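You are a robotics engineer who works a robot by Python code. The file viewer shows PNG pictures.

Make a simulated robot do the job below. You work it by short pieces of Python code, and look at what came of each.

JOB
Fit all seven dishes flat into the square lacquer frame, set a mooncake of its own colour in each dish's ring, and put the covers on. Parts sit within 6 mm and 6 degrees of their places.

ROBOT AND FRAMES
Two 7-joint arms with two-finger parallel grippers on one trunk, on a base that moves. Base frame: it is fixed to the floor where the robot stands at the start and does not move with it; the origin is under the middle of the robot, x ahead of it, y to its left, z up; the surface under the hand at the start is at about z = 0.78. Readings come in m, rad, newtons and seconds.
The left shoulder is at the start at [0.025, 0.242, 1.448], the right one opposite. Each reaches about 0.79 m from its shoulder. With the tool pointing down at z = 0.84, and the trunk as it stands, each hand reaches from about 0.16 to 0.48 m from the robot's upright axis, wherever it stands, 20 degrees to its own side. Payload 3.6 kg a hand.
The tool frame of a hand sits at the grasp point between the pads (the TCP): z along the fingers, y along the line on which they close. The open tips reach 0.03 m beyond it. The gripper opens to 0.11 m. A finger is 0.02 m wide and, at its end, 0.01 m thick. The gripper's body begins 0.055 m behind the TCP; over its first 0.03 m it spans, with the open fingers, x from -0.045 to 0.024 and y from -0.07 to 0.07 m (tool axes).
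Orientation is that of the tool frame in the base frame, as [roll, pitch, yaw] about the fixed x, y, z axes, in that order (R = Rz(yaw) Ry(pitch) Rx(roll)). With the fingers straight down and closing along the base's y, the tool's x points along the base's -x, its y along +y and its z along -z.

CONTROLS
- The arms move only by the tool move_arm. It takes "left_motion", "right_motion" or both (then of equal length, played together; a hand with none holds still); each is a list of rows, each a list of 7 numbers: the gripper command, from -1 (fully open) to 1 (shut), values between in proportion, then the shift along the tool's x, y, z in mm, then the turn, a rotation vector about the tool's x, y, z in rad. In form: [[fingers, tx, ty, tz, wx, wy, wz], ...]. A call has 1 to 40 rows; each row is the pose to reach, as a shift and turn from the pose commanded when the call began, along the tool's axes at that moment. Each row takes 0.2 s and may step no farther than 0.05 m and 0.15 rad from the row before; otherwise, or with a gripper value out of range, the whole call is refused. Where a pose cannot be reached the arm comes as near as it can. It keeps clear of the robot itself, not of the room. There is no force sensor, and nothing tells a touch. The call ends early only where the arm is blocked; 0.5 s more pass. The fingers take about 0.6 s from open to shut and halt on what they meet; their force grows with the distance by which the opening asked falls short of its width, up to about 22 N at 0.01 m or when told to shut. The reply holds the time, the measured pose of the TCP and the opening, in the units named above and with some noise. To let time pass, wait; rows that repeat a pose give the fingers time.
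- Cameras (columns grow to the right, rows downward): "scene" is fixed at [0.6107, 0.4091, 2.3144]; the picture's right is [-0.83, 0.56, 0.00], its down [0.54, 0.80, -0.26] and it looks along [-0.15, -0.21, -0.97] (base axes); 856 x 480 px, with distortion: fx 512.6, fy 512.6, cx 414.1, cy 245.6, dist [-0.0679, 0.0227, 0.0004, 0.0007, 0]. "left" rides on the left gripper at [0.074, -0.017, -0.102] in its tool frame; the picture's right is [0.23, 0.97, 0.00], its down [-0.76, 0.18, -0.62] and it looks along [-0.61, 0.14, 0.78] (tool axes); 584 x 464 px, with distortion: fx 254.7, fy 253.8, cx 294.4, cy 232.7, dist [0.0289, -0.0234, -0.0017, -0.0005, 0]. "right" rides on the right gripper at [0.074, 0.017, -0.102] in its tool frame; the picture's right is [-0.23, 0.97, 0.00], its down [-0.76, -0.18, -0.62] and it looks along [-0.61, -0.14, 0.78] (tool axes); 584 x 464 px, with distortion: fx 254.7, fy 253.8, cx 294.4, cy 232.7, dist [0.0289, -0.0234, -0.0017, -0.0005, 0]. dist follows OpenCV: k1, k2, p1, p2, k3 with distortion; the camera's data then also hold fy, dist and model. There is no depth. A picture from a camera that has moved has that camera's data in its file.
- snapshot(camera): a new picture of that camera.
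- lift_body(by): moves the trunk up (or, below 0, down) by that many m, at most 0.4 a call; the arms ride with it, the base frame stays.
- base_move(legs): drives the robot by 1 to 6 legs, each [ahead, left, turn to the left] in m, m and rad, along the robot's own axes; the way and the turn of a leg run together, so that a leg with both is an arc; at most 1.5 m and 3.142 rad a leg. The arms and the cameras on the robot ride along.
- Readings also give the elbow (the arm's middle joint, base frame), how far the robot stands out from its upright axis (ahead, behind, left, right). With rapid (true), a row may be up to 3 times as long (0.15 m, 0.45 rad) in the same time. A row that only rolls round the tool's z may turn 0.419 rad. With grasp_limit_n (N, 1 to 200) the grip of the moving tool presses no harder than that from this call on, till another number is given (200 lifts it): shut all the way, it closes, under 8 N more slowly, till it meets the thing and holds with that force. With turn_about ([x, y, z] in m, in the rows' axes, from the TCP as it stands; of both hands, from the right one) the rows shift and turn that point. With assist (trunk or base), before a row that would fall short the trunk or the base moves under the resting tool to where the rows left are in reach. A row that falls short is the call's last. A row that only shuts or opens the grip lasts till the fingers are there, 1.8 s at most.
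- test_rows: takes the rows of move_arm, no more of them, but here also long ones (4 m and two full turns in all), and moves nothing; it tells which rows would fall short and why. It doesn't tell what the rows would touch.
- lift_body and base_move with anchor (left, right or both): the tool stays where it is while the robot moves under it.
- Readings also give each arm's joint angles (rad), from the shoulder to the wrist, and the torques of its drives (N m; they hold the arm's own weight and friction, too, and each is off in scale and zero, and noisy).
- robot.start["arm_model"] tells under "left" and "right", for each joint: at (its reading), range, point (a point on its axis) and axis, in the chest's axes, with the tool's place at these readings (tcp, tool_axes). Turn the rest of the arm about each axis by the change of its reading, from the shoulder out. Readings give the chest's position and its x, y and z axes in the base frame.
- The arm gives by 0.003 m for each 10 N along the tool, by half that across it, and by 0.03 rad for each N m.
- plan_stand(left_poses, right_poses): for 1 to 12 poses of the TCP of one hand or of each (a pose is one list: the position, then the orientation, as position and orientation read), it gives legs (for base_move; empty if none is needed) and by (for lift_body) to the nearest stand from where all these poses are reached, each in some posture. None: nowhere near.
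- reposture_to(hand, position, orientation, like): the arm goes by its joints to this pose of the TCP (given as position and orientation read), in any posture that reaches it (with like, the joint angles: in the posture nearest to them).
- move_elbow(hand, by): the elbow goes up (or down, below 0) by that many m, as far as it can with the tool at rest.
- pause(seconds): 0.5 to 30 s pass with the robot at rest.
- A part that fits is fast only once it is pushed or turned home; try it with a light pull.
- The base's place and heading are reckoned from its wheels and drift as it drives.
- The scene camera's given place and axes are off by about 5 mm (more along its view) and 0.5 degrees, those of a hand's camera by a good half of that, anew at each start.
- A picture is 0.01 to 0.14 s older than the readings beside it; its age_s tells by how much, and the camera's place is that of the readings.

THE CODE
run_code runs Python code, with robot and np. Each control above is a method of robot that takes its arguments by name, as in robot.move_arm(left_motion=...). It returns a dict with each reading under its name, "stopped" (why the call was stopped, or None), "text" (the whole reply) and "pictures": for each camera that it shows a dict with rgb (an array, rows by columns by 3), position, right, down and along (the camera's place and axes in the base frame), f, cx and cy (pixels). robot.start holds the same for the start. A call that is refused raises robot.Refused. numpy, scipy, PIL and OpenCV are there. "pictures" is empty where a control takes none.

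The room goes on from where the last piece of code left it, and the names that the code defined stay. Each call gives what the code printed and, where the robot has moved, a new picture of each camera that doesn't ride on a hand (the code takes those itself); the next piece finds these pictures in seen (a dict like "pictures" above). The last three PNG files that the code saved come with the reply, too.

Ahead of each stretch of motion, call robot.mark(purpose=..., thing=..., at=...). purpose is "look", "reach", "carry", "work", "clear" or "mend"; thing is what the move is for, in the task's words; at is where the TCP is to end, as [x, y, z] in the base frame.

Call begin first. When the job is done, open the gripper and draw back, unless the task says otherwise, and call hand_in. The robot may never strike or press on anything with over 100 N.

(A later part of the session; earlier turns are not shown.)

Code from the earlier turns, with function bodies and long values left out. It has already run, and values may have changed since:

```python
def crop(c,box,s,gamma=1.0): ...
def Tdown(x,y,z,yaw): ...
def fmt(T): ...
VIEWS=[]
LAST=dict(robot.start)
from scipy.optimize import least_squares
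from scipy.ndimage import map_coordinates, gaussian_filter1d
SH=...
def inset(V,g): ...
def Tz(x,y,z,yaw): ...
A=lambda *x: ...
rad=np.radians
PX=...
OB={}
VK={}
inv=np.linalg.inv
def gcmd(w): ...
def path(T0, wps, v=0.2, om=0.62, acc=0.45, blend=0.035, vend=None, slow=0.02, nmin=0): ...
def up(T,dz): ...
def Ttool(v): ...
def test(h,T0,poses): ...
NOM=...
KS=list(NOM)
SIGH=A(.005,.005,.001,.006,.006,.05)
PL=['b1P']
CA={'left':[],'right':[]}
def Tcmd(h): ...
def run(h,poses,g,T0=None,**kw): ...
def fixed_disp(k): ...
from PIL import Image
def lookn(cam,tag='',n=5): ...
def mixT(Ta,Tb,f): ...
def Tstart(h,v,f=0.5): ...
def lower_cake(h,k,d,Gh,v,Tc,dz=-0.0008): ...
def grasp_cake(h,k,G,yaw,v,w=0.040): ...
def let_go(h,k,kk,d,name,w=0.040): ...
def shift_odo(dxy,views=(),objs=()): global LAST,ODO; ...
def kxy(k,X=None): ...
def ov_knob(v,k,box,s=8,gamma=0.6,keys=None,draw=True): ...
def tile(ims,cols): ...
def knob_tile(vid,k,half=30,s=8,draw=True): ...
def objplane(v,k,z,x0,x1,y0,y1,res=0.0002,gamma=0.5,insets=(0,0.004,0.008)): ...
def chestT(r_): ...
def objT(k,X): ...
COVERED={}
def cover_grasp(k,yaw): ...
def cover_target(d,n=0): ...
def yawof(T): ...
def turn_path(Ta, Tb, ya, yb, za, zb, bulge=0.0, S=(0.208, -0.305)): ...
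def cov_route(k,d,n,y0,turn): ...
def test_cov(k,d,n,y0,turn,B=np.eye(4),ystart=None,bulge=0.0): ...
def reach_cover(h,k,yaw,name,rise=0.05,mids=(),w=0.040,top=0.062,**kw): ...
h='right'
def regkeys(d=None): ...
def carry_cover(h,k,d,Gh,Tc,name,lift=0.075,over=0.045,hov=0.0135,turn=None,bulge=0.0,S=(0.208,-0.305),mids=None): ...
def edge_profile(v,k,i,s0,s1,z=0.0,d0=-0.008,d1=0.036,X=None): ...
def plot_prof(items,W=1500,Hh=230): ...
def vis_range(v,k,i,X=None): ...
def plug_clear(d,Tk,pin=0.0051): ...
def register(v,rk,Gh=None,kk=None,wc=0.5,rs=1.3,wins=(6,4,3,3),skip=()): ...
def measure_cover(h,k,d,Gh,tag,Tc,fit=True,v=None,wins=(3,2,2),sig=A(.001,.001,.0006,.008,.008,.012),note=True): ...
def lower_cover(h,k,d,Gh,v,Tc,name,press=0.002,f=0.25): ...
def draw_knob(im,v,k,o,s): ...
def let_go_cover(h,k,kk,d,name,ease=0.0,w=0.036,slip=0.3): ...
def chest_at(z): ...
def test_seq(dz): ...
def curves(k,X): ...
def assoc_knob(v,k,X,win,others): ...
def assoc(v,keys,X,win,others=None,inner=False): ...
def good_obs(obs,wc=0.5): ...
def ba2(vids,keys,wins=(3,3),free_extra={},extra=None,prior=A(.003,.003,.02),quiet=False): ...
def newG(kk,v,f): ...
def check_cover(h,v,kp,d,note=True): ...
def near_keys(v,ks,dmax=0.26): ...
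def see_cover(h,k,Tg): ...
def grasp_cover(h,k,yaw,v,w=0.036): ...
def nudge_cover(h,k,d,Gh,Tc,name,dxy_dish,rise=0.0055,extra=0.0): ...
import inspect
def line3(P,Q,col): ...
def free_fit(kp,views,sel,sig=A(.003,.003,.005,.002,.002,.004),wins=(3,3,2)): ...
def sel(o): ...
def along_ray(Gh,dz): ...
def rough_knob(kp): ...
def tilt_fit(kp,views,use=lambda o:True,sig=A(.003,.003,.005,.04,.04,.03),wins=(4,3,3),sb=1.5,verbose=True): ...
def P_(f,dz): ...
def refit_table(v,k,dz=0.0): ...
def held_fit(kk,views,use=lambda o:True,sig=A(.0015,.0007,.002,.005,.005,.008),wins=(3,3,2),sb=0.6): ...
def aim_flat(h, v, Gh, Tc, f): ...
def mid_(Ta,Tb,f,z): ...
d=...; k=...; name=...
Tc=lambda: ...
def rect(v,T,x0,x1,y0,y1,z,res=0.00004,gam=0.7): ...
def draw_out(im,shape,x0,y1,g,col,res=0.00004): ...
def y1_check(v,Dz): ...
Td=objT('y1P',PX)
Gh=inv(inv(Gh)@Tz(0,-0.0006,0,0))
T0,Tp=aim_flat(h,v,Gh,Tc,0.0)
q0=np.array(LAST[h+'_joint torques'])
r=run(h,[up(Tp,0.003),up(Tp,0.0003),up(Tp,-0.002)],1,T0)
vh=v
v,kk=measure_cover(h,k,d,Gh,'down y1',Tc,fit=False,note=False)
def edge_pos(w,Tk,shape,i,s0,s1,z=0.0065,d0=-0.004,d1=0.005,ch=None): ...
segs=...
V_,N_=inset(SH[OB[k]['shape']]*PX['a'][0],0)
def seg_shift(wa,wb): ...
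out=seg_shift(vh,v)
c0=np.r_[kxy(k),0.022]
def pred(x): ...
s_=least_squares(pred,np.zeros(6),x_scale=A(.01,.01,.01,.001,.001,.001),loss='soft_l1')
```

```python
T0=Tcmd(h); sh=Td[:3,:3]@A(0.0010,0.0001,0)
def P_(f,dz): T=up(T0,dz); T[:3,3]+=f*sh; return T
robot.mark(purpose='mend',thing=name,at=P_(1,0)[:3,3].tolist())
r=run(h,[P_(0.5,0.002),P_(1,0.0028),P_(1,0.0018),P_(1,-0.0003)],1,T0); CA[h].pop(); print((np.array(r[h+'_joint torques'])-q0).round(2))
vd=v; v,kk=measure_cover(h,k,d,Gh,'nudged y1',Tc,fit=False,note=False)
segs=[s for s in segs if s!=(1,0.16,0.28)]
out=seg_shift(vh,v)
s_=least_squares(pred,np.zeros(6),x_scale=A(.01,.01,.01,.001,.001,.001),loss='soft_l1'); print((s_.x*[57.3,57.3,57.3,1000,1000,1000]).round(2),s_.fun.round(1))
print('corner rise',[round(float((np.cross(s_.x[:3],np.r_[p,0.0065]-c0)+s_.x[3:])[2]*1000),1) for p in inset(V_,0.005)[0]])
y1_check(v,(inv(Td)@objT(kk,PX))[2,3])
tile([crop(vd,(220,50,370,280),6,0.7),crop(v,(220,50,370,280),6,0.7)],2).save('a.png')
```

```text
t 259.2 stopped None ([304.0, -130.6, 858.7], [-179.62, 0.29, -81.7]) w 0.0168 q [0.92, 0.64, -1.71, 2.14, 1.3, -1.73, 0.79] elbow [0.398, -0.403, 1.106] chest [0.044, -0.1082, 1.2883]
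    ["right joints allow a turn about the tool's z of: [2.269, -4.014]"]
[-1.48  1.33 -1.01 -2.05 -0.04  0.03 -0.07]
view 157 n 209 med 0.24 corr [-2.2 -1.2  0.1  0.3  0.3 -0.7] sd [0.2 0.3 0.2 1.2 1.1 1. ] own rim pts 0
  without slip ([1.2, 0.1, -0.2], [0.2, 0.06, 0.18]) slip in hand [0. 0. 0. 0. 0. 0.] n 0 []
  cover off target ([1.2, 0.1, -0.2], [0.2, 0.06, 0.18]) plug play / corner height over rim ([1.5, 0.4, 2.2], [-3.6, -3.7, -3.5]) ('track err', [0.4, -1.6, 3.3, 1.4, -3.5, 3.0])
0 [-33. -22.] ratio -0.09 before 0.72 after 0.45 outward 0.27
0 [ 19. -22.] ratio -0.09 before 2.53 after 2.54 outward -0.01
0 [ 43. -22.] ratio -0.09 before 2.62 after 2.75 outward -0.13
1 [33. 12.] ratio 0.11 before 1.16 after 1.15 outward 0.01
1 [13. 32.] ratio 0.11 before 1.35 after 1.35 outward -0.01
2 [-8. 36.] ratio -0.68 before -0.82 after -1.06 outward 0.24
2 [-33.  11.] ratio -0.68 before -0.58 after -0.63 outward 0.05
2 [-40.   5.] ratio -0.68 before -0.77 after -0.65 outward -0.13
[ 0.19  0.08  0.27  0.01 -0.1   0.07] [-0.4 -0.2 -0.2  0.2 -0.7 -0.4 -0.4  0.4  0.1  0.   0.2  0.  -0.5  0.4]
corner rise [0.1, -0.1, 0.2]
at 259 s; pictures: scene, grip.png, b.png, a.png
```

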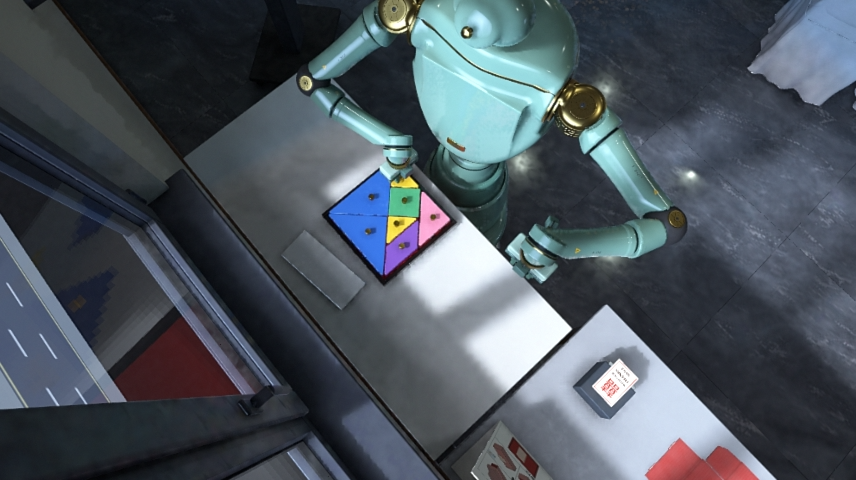

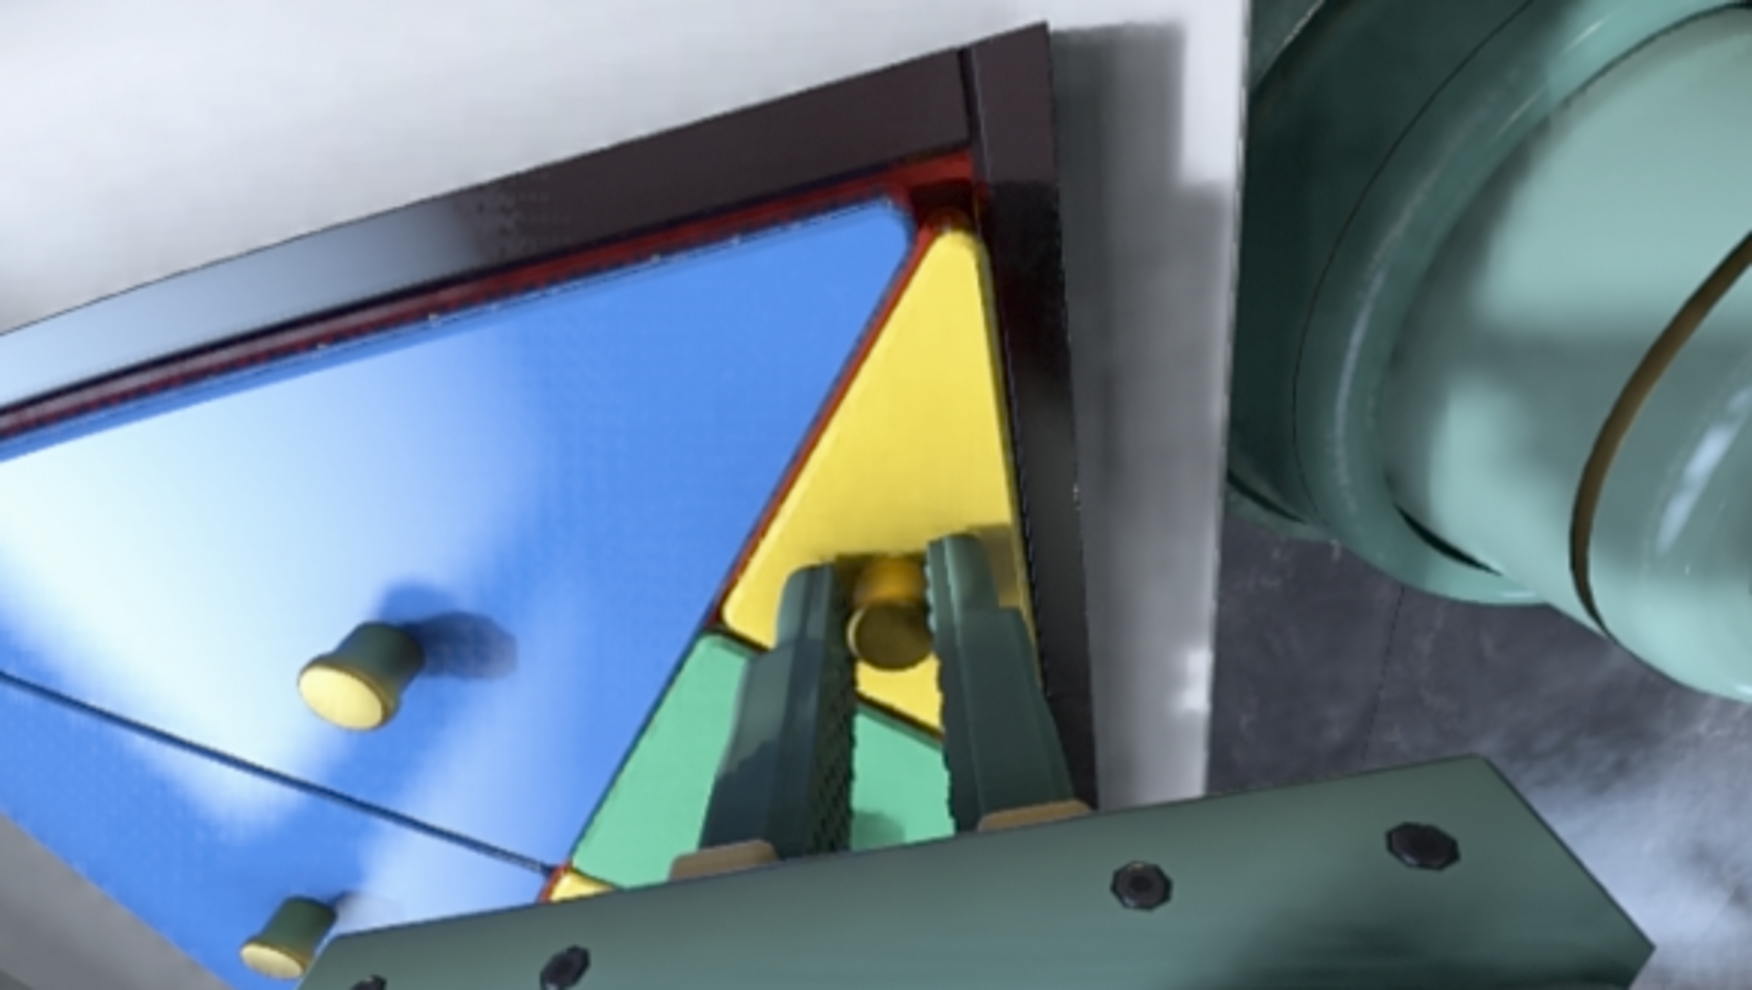

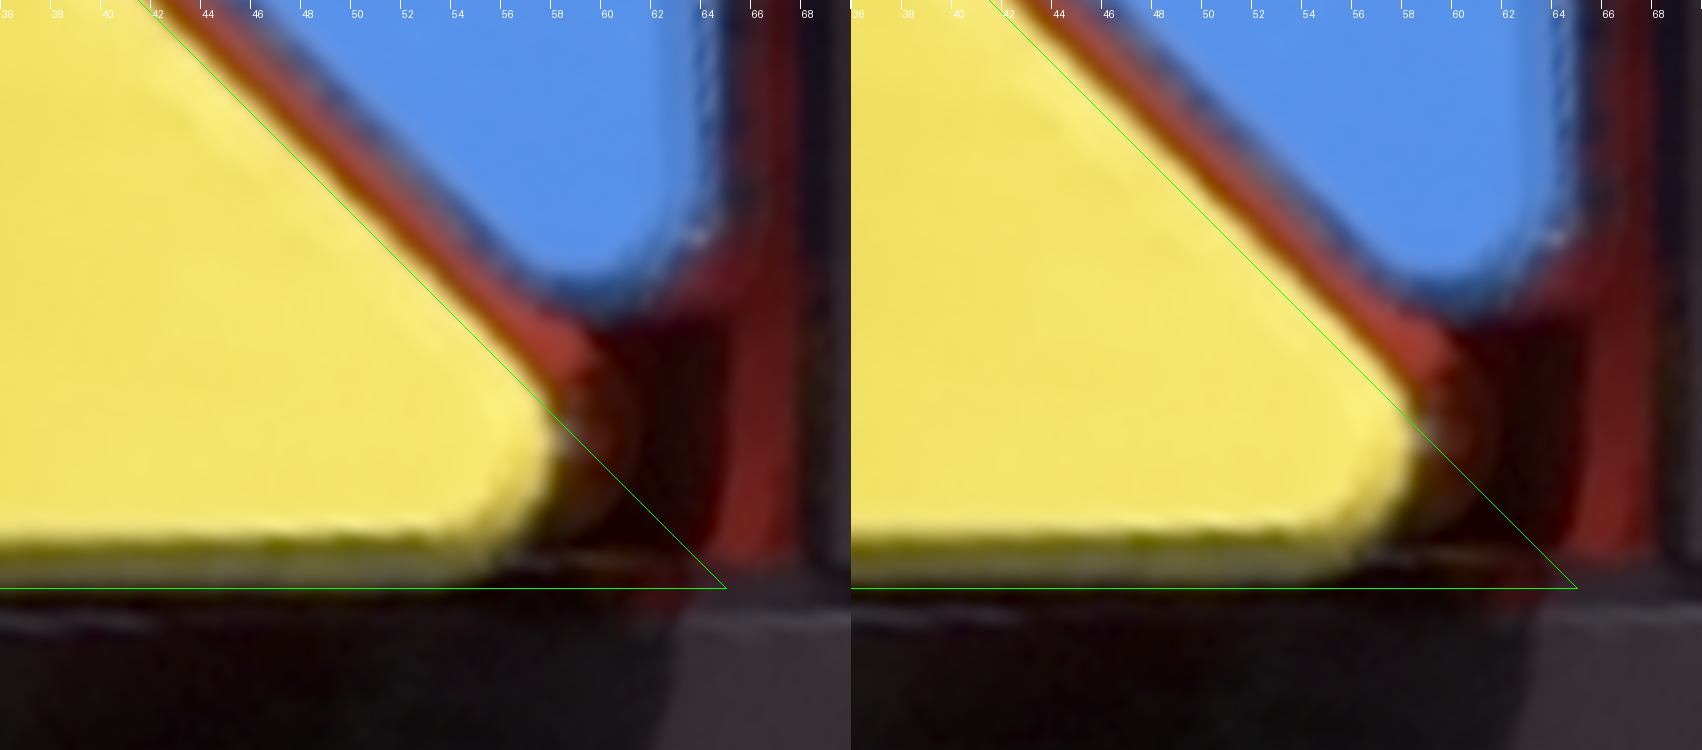

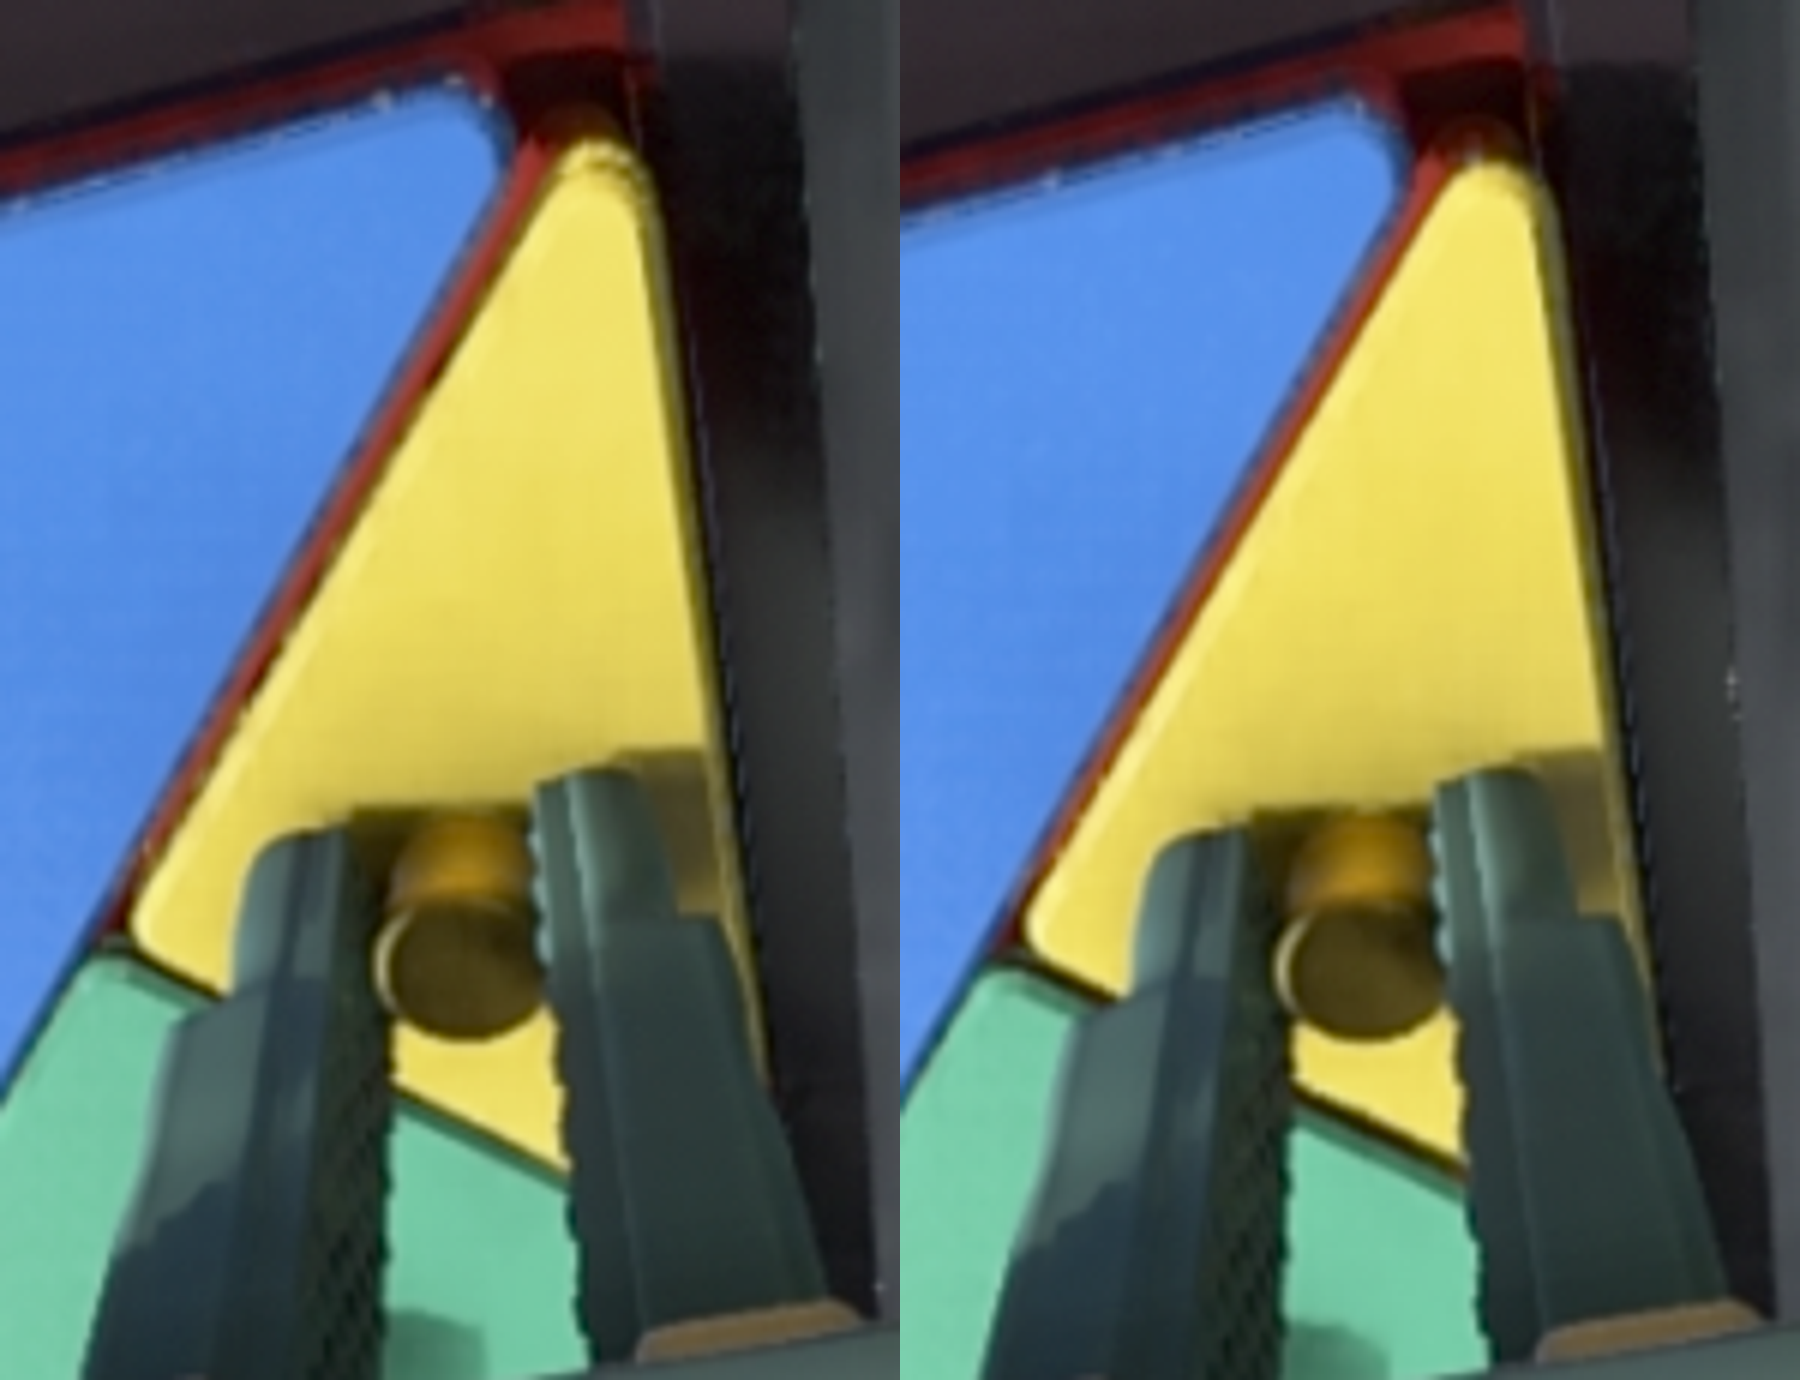

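```python
vd=v; PX[kk][:]=0
v=let_go_cover(h,k,kk,d,name,ease=0.002,w=0.036,slip=0.0); vrely=v; print(v['ok'])
tile([crop(vd,(220,50,370,280),6,0.7),crop(v,(220,50,370,280),6,0.7)],2).save('grip.png')
T0=Tcmd(h)
for p in [(0.42,-0.22,1.06),(0.43,-0.24,1.04),(0.44,-0.22,1.08),(0.40,-0.25,1.0)]:
    Te=Tdown(*p,rad(278)); pl=path(T0,[up(T0,0.05),Te],v=0.22,blend=0.025); print(p,len(pl),test(h,T0,pl))
```

```text
t 259.9 stopped None ([303.3, -131.9, 858.7], [-179.62, 0.29, -81.7]) w 0.0356 q [0.92, 0.63, -1.71, 2.14, 1.29, -1.73, 0.8] elbow [0.393, -0.405, 1.106] chest [0.0443, -0.1083, 1.2882]
    ["right joints allow a turn about the tool's z of: [2.269, -4.014]"]
view 158 ([304.1, -133.6, 859.2], [-179.6, 0.24, -81.83]) as set ([1.5, 0.4, 2.2], [-3.4, -3.4, -3.4]) edge resid [(('top', 0), 2.78), (('top', 2), -0.69), (('kt', 0), -1.0), (('kb', 0), 0.5)] ('track err', [-0.1, -1.5, 0.5, 1.5, -3.3, 2.6])
False
(0.42, -0.22, 1.06) 8 every row is in reach
(0.43, -0.24, 1.04) 8 every row is in reach
(0.44, -0.22, 1.08) 9 every row is in reach
(0.4, -0.25, 1.0) 8 every row is in reach
at 260 s; pictures: scene, rel.png, grip.png
```

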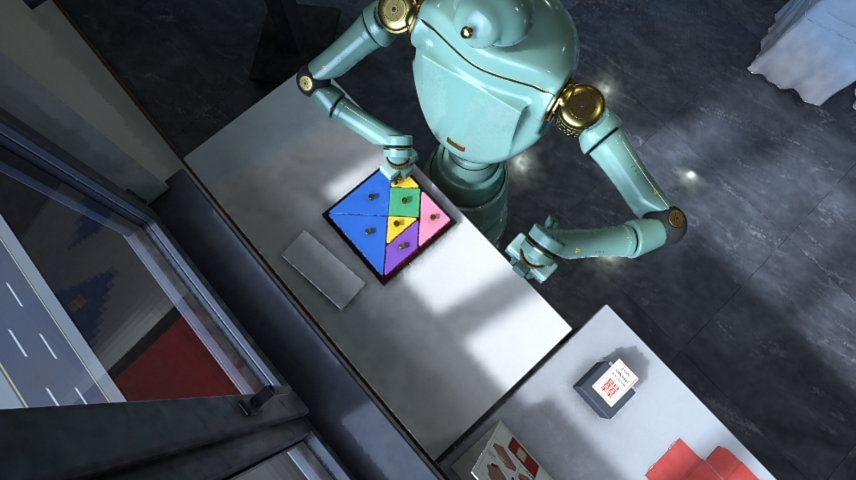

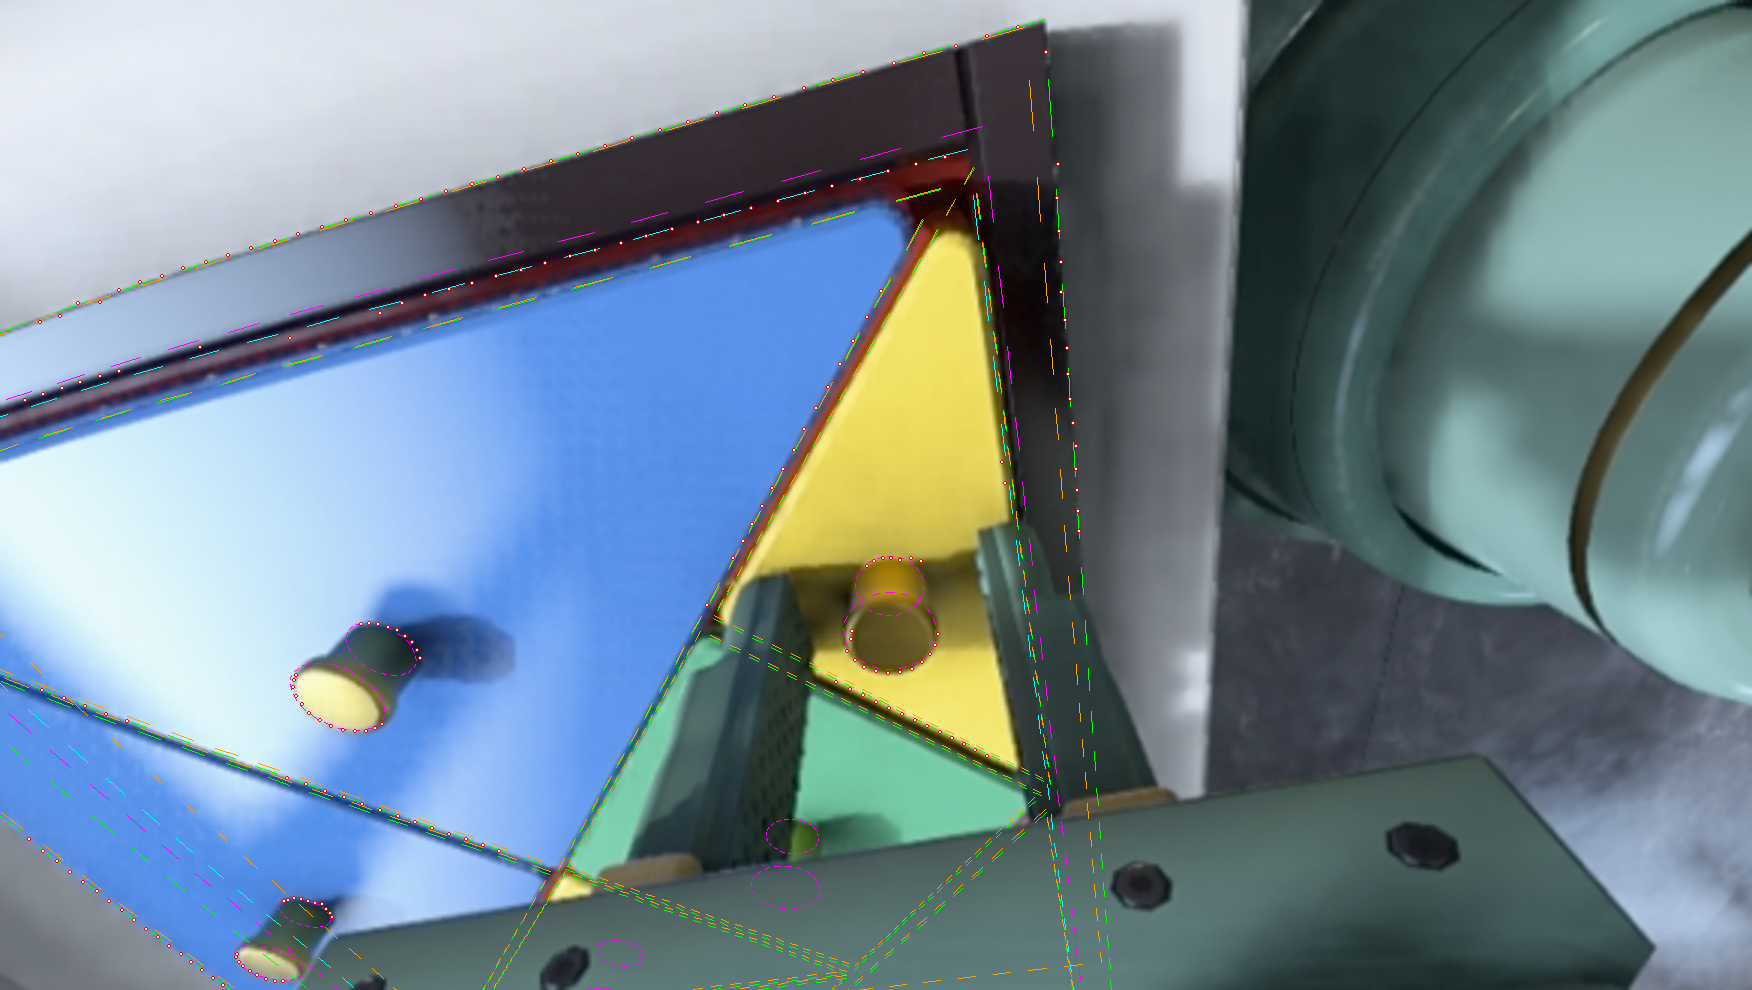

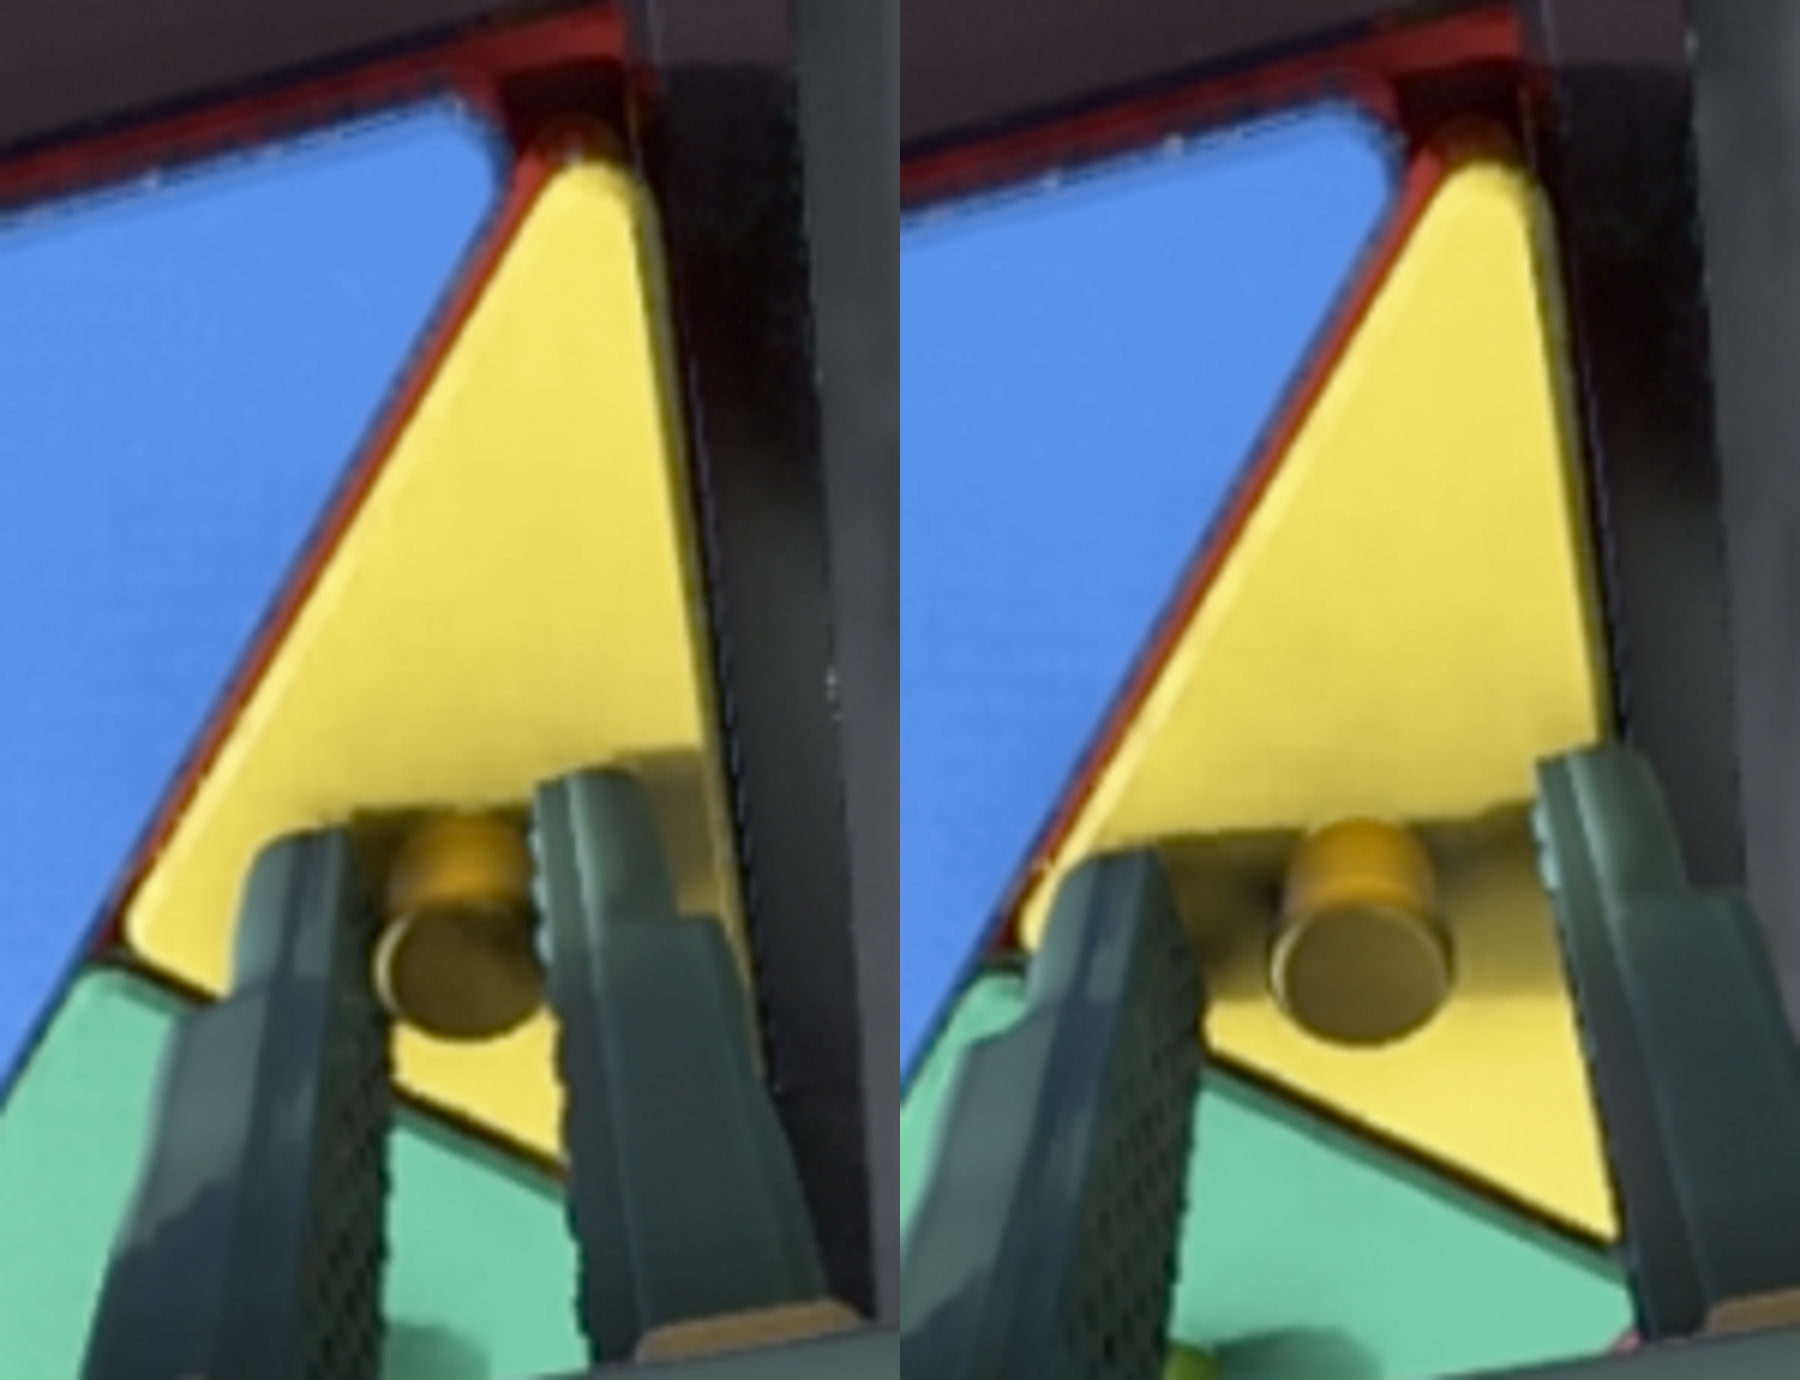

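```python
T0=Tcmd(h); Te=Tdown(0.43,-0.235,1.07,rad(278))
pl=path(T0,[up(T0,0.05),Te],v=0.22,blend=0.025); tt=test(h,T0,pl); assert 'every' in tt
robot.mark(purpose='clear',thing='covered dishes in the frame',at=Te[:3,3].tolist())
g=[gcmd(0.036) if p[2,3]<T0[2,3]+0.025 else -1 for p in pl]; print(g)
r=run(h,pl,g,T0)
v=lookn(h,'final',n=10); VK[v['id']]=regkeys(); vfin=v
obs,sd=register(v,regkeys(),None,None,0.7,1.5); print(fmt(Ttool(v)),(PX['view%d'%v['id']]*1000).round(1))
crop(v,(120,110,470,320),5,0.7).save('a.png')
vsf=lookn('scene','final scene',n=10); crop(vsf,(300,140,480,300),9,0.8).save('b.png')
vl17=lookn('left','final left',n=10); VK[vl17['id']]=regkeys()
```

```text
[0.34545454545454546, -1, -1, -1, -1, -1, -1, -1, -1]
t 262.1 stopped None ([429.1, -233.6, 1070.7], [-179.98, 0.06, -81.93]) w 0.1099 q [1.44, 1.15, -1.44, 2.33, 2.1, -1.93, 0.46] elbow [0.391, -0.526, 1.261] chest [0.0445, -0.1083, 1.2882]
    ["right joints allow a turn about the tool's z of: [2.618, -4.014]"]
([430.0, -236.6, 1073.0], [-179.88, 0.03, -82.05]) [-0.3 -0.2 -2.9 -0.2 -0.5 -1. ]
at 262 s; pictures: scene, a.png, b.png
```

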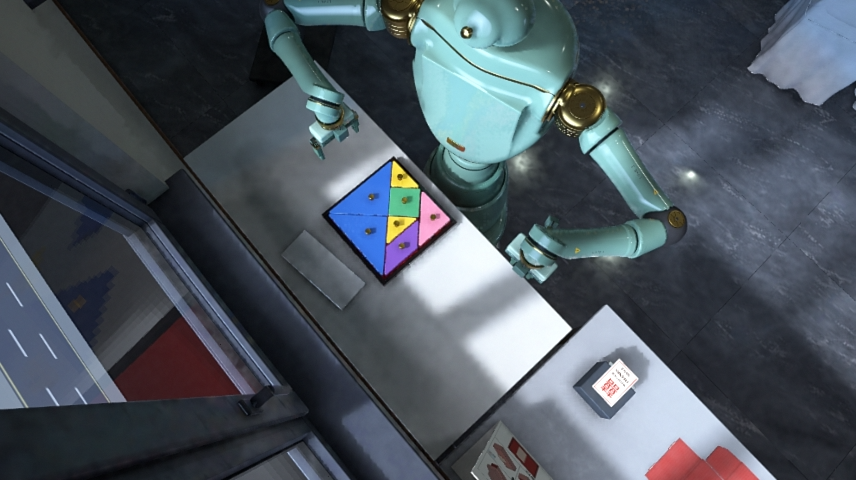

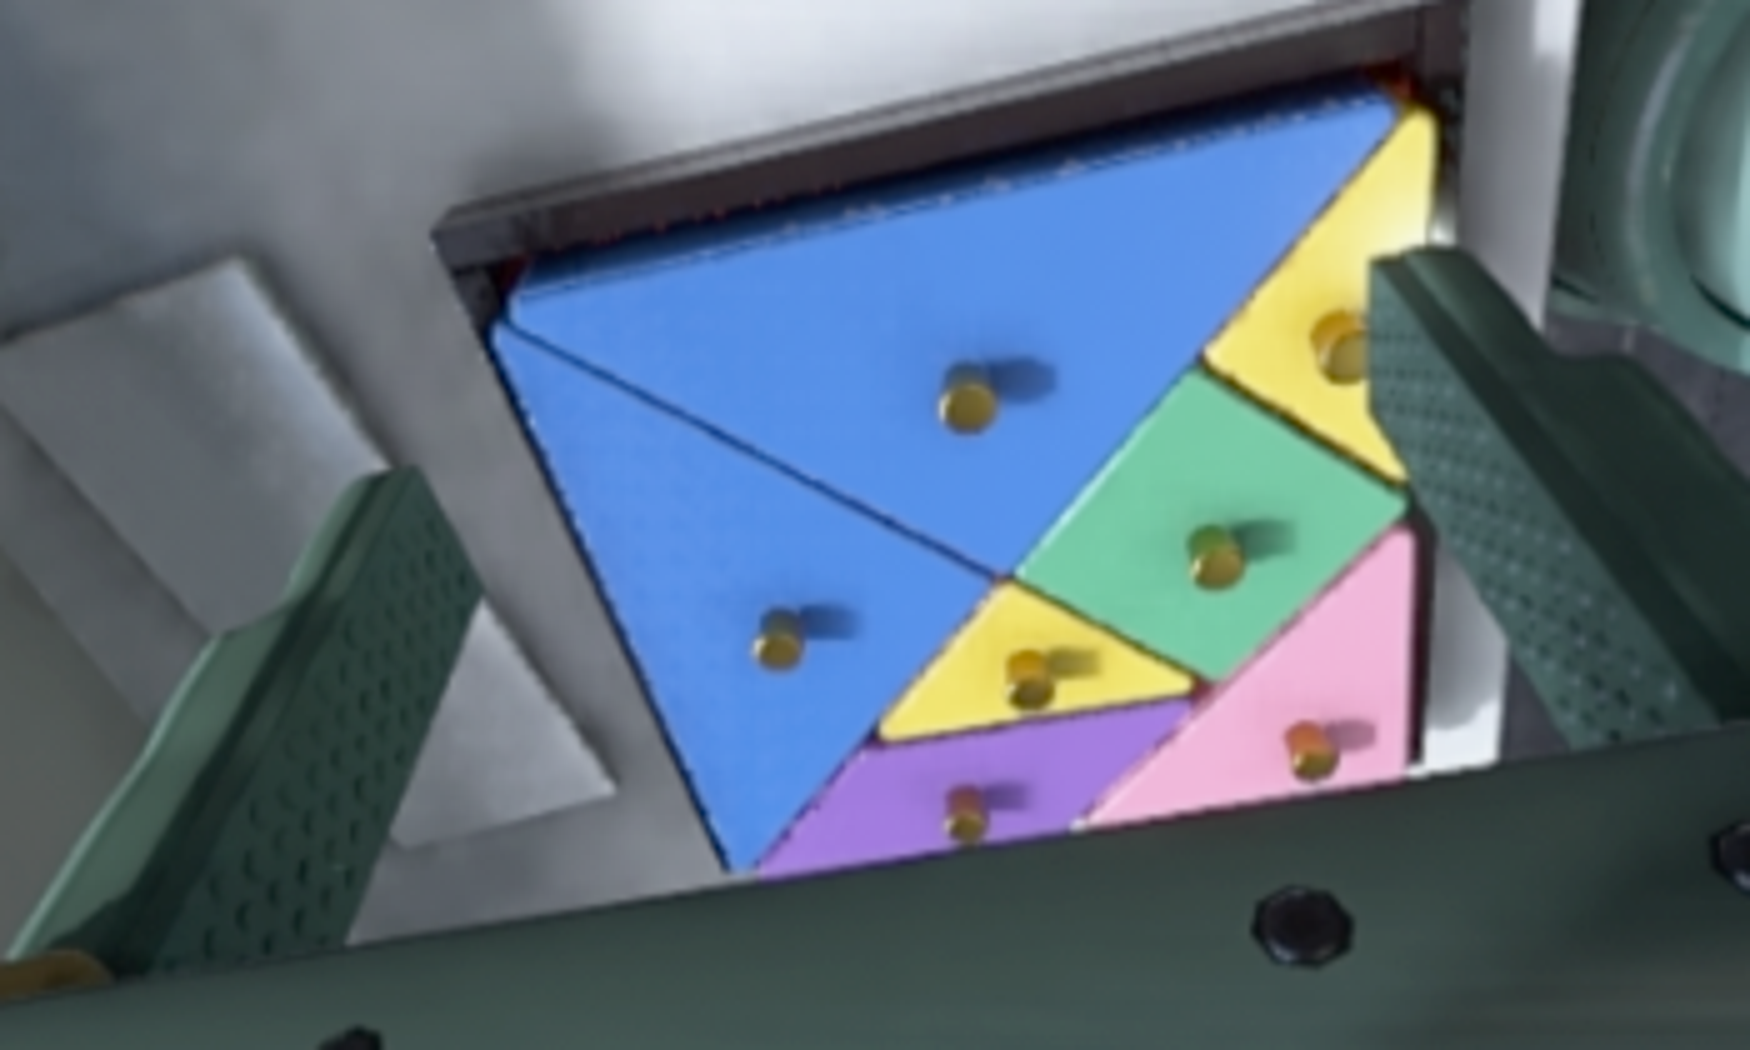

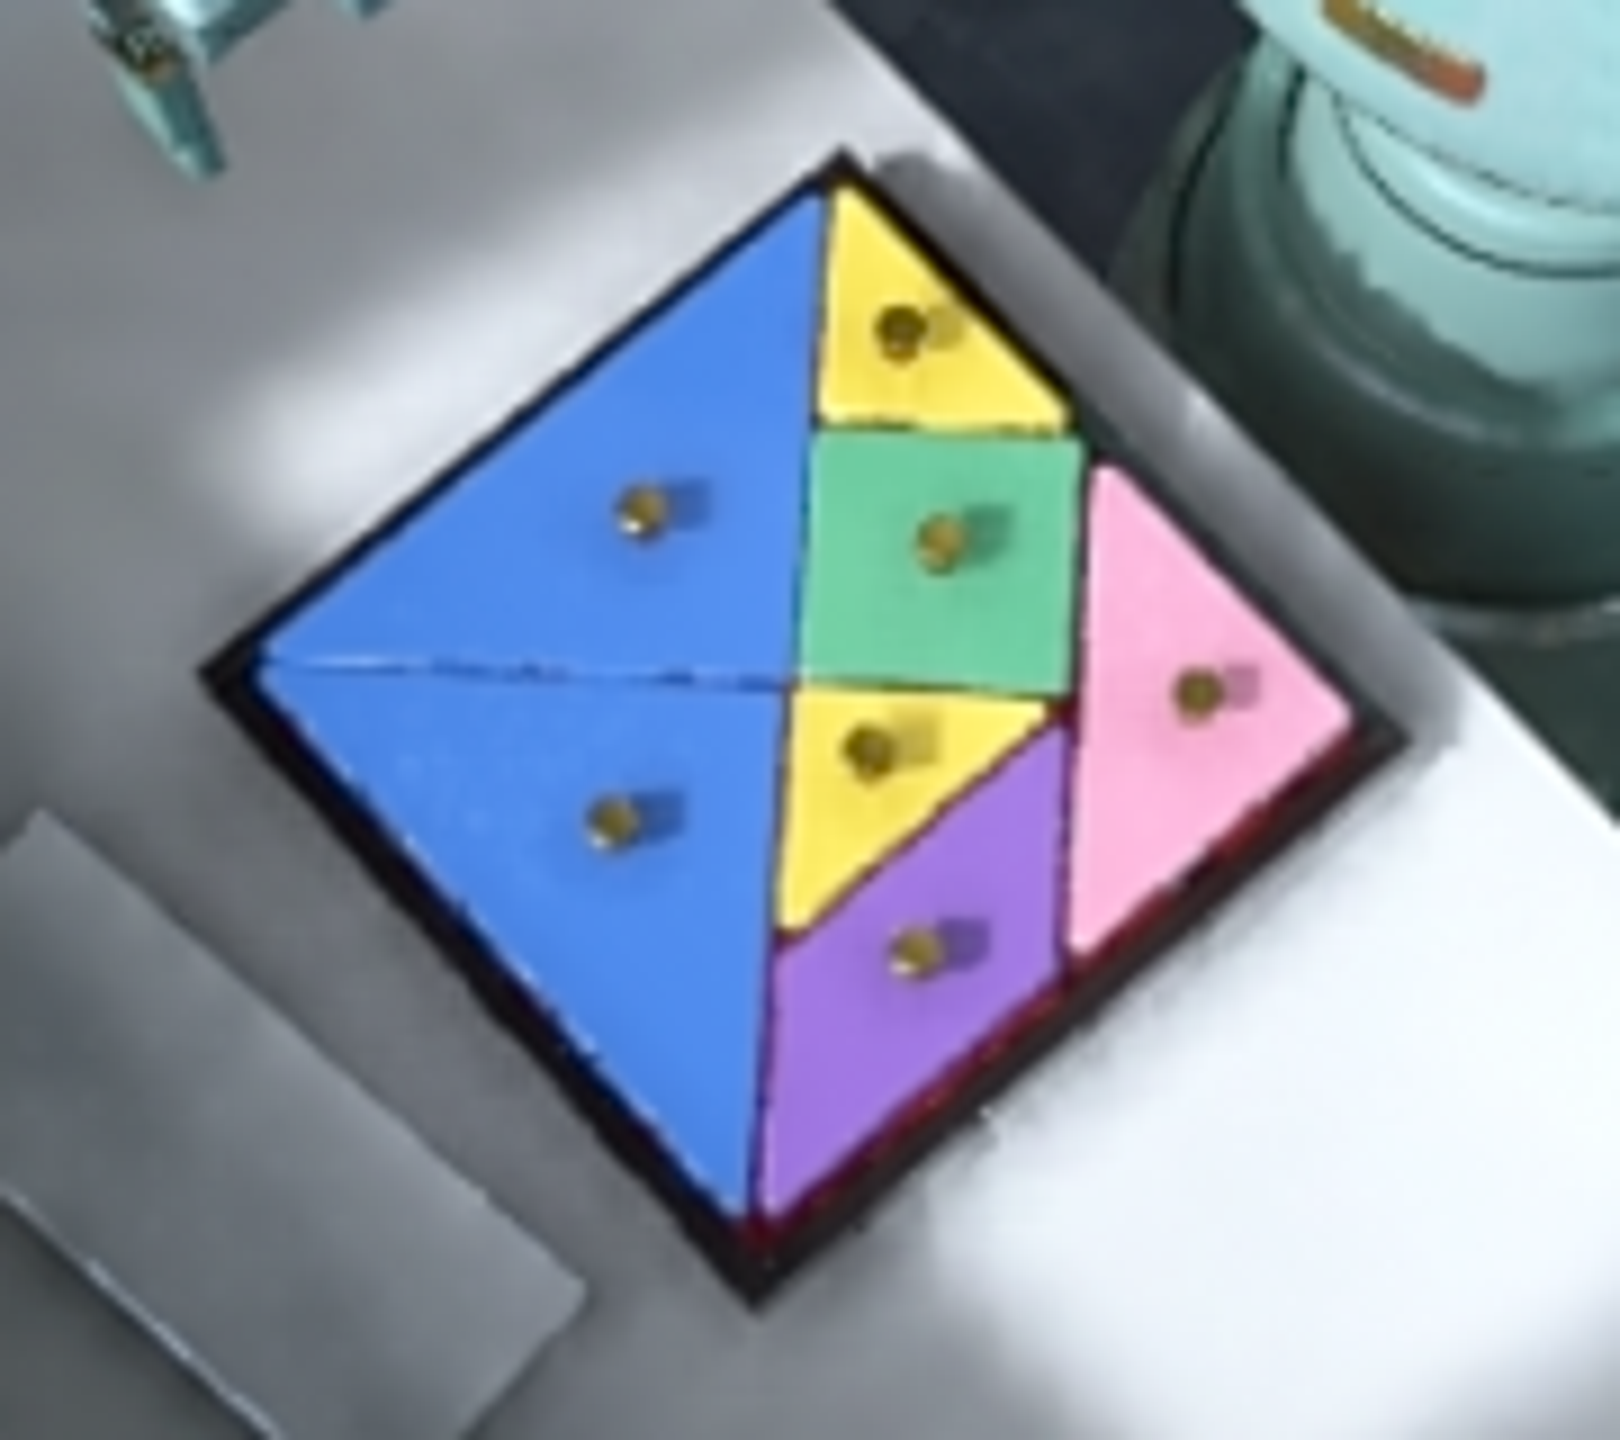

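```python
keys=list(COVERED.values()); p_old={j:PX[j].copy() for j in keys}
obs,sd=ba2([vfin['id'],vl17['id'],158,148,136,vsf['id']] if False else [vfin['id'],vl17['id'],158,148,136],keys,wins=(3,2),prior=A(.0015,.0015,.01))
for dn,kp in COVERED.items():
    try: fd=np.round(np.array(fixed_disp(dn),float),4)
    except Exception as e: fd=repr(e)
    print(dn,kp,'refit',((PX[kp]-p_old[kp])*[1000,1000,57.3]).round(1),'cover vs dish',fmt(inv(objT(dn+'P',PX))@objT(kp,PX)),'dish disp',fd)
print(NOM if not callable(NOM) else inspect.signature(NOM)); print(KS, PL)
for kp,ids in (('cgrP',(118,130,136,148,158,vfin['id'],vl17['id'])),('cbBP',(104,105,110,128,148,158,vfin['id'],vl17['id'])),('cbAP',(110,128,148,158,vfin['id'])),('cyAP',(128,148,vfin['id'],vl17['id'])),('cpkP',(136,148,vfin['id'],vl17['id'])),('cpuP',(148,vfin['id'],vl17['id'])),('cyBP',(158,vfin['id']))):
    tilt_fit(kp,[VIEWS[i] for i in ids],wins=(3,2),verbose=False,use=lambda o: not(o['k'].startswith('cyB') and o['key']==('top',0)))
tile([Image.fromarray(robot.start['pictures']['scene']['rgb']),Image.fromarray(vsf['rgb'])],1).resize((1284,1440)).save('a.png')
```

```text
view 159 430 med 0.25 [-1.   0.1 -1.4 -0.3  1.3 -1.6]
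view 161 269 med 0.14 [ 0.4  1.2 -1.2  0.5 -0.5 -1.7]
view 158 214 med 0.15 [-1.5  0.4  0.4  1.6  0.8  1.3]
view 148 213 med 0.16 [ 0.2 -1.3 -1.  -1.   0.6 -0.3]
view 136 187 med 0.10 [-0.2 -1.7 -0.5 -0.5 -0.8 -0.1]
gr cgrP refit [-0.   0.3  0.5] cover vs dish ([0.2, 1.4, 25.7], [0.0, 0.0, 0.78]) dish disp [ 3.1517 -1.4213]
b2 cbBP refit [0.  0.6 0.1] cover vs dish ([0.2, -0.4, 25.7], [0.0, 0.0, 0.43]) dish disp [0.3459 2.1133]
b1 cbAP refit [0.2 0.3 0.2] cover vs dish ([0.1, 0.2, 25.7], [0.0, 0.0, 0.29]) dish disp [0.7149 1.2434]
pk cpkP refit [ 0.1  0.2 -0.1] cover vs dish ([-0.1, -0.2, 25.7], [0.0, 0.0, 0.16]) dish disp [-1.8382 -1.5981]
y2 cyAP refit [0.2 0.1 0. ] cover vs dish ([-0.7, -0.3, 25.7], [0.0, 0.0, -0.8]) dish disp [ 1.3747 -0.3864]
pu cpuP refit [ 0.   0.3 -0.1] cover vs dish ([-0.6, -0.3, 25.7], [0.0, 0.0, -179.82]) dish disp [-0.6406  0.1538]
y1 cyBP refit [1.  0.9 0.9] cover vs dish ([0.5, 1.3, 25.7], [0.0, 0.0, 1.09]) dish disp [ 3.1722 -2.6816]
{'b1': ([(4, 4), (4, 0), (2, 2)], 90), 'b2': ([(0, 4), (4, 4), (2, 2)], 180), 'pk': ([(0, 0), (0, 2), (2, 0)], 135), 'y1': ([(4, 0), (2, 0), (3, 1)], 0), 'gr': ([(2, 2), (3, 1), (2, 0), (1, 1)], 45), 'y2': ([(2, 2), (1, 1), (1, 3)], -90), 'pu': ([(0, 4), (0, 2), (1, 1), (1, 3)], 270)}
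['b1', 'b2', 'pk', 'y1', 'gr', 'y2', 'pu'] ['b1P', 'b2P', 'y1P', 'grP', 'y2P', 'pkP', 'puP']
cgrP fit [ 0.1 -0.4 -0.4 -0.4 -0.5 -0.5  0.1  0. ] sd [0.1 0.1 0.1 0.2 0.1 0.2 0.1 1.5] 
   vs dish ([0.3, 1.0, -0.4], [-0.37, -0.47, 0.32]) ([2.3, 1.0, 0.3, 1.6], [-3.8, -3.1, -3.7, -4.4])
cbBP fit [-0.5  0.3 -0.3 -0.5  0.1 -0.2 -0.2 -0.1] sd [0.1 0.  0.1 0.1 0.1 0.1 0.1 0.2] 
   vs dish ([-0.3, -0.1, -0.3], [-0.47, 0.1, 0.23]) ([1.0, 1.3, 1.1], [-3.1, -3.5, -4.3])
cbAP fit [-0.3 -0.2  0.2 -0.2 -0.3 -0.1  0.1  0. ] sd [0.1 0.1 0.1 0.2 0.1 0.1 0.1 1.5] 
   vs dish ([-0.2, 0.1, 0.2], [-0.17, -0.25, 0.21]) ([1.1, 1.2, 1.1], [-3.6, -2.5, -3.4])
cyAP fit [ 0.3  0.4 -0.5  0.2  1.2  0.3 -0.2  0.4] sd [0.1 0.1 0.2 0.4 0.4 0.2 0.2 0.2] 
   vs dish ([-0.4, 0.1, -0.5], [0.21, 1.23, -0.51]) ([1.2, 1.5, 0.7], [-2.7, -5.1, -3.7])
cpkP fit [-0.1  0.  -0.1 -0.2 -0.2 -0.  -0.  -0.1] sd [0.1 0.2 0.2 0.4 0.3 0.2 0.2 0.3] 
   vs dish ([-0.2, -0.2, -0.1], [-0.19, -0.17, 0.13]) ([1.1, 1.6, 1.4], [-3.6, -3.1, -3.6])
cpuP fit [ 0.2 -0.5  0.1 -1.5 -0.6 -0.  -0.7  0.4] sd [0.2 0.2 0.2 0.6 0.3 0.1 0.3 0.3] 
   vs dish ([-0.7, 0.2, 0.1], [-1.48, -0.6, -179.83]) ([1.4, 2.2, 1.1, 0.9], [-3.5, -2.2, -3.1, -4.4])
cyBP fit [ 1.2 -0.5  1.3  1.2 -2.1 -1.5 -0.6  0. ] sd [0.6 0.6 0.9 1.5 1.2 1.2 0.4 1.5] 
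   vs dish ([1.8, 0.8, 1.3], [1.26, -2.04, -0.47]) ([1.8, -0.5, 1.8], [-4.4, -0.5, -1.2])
at 262 s; pictures: a.png
```

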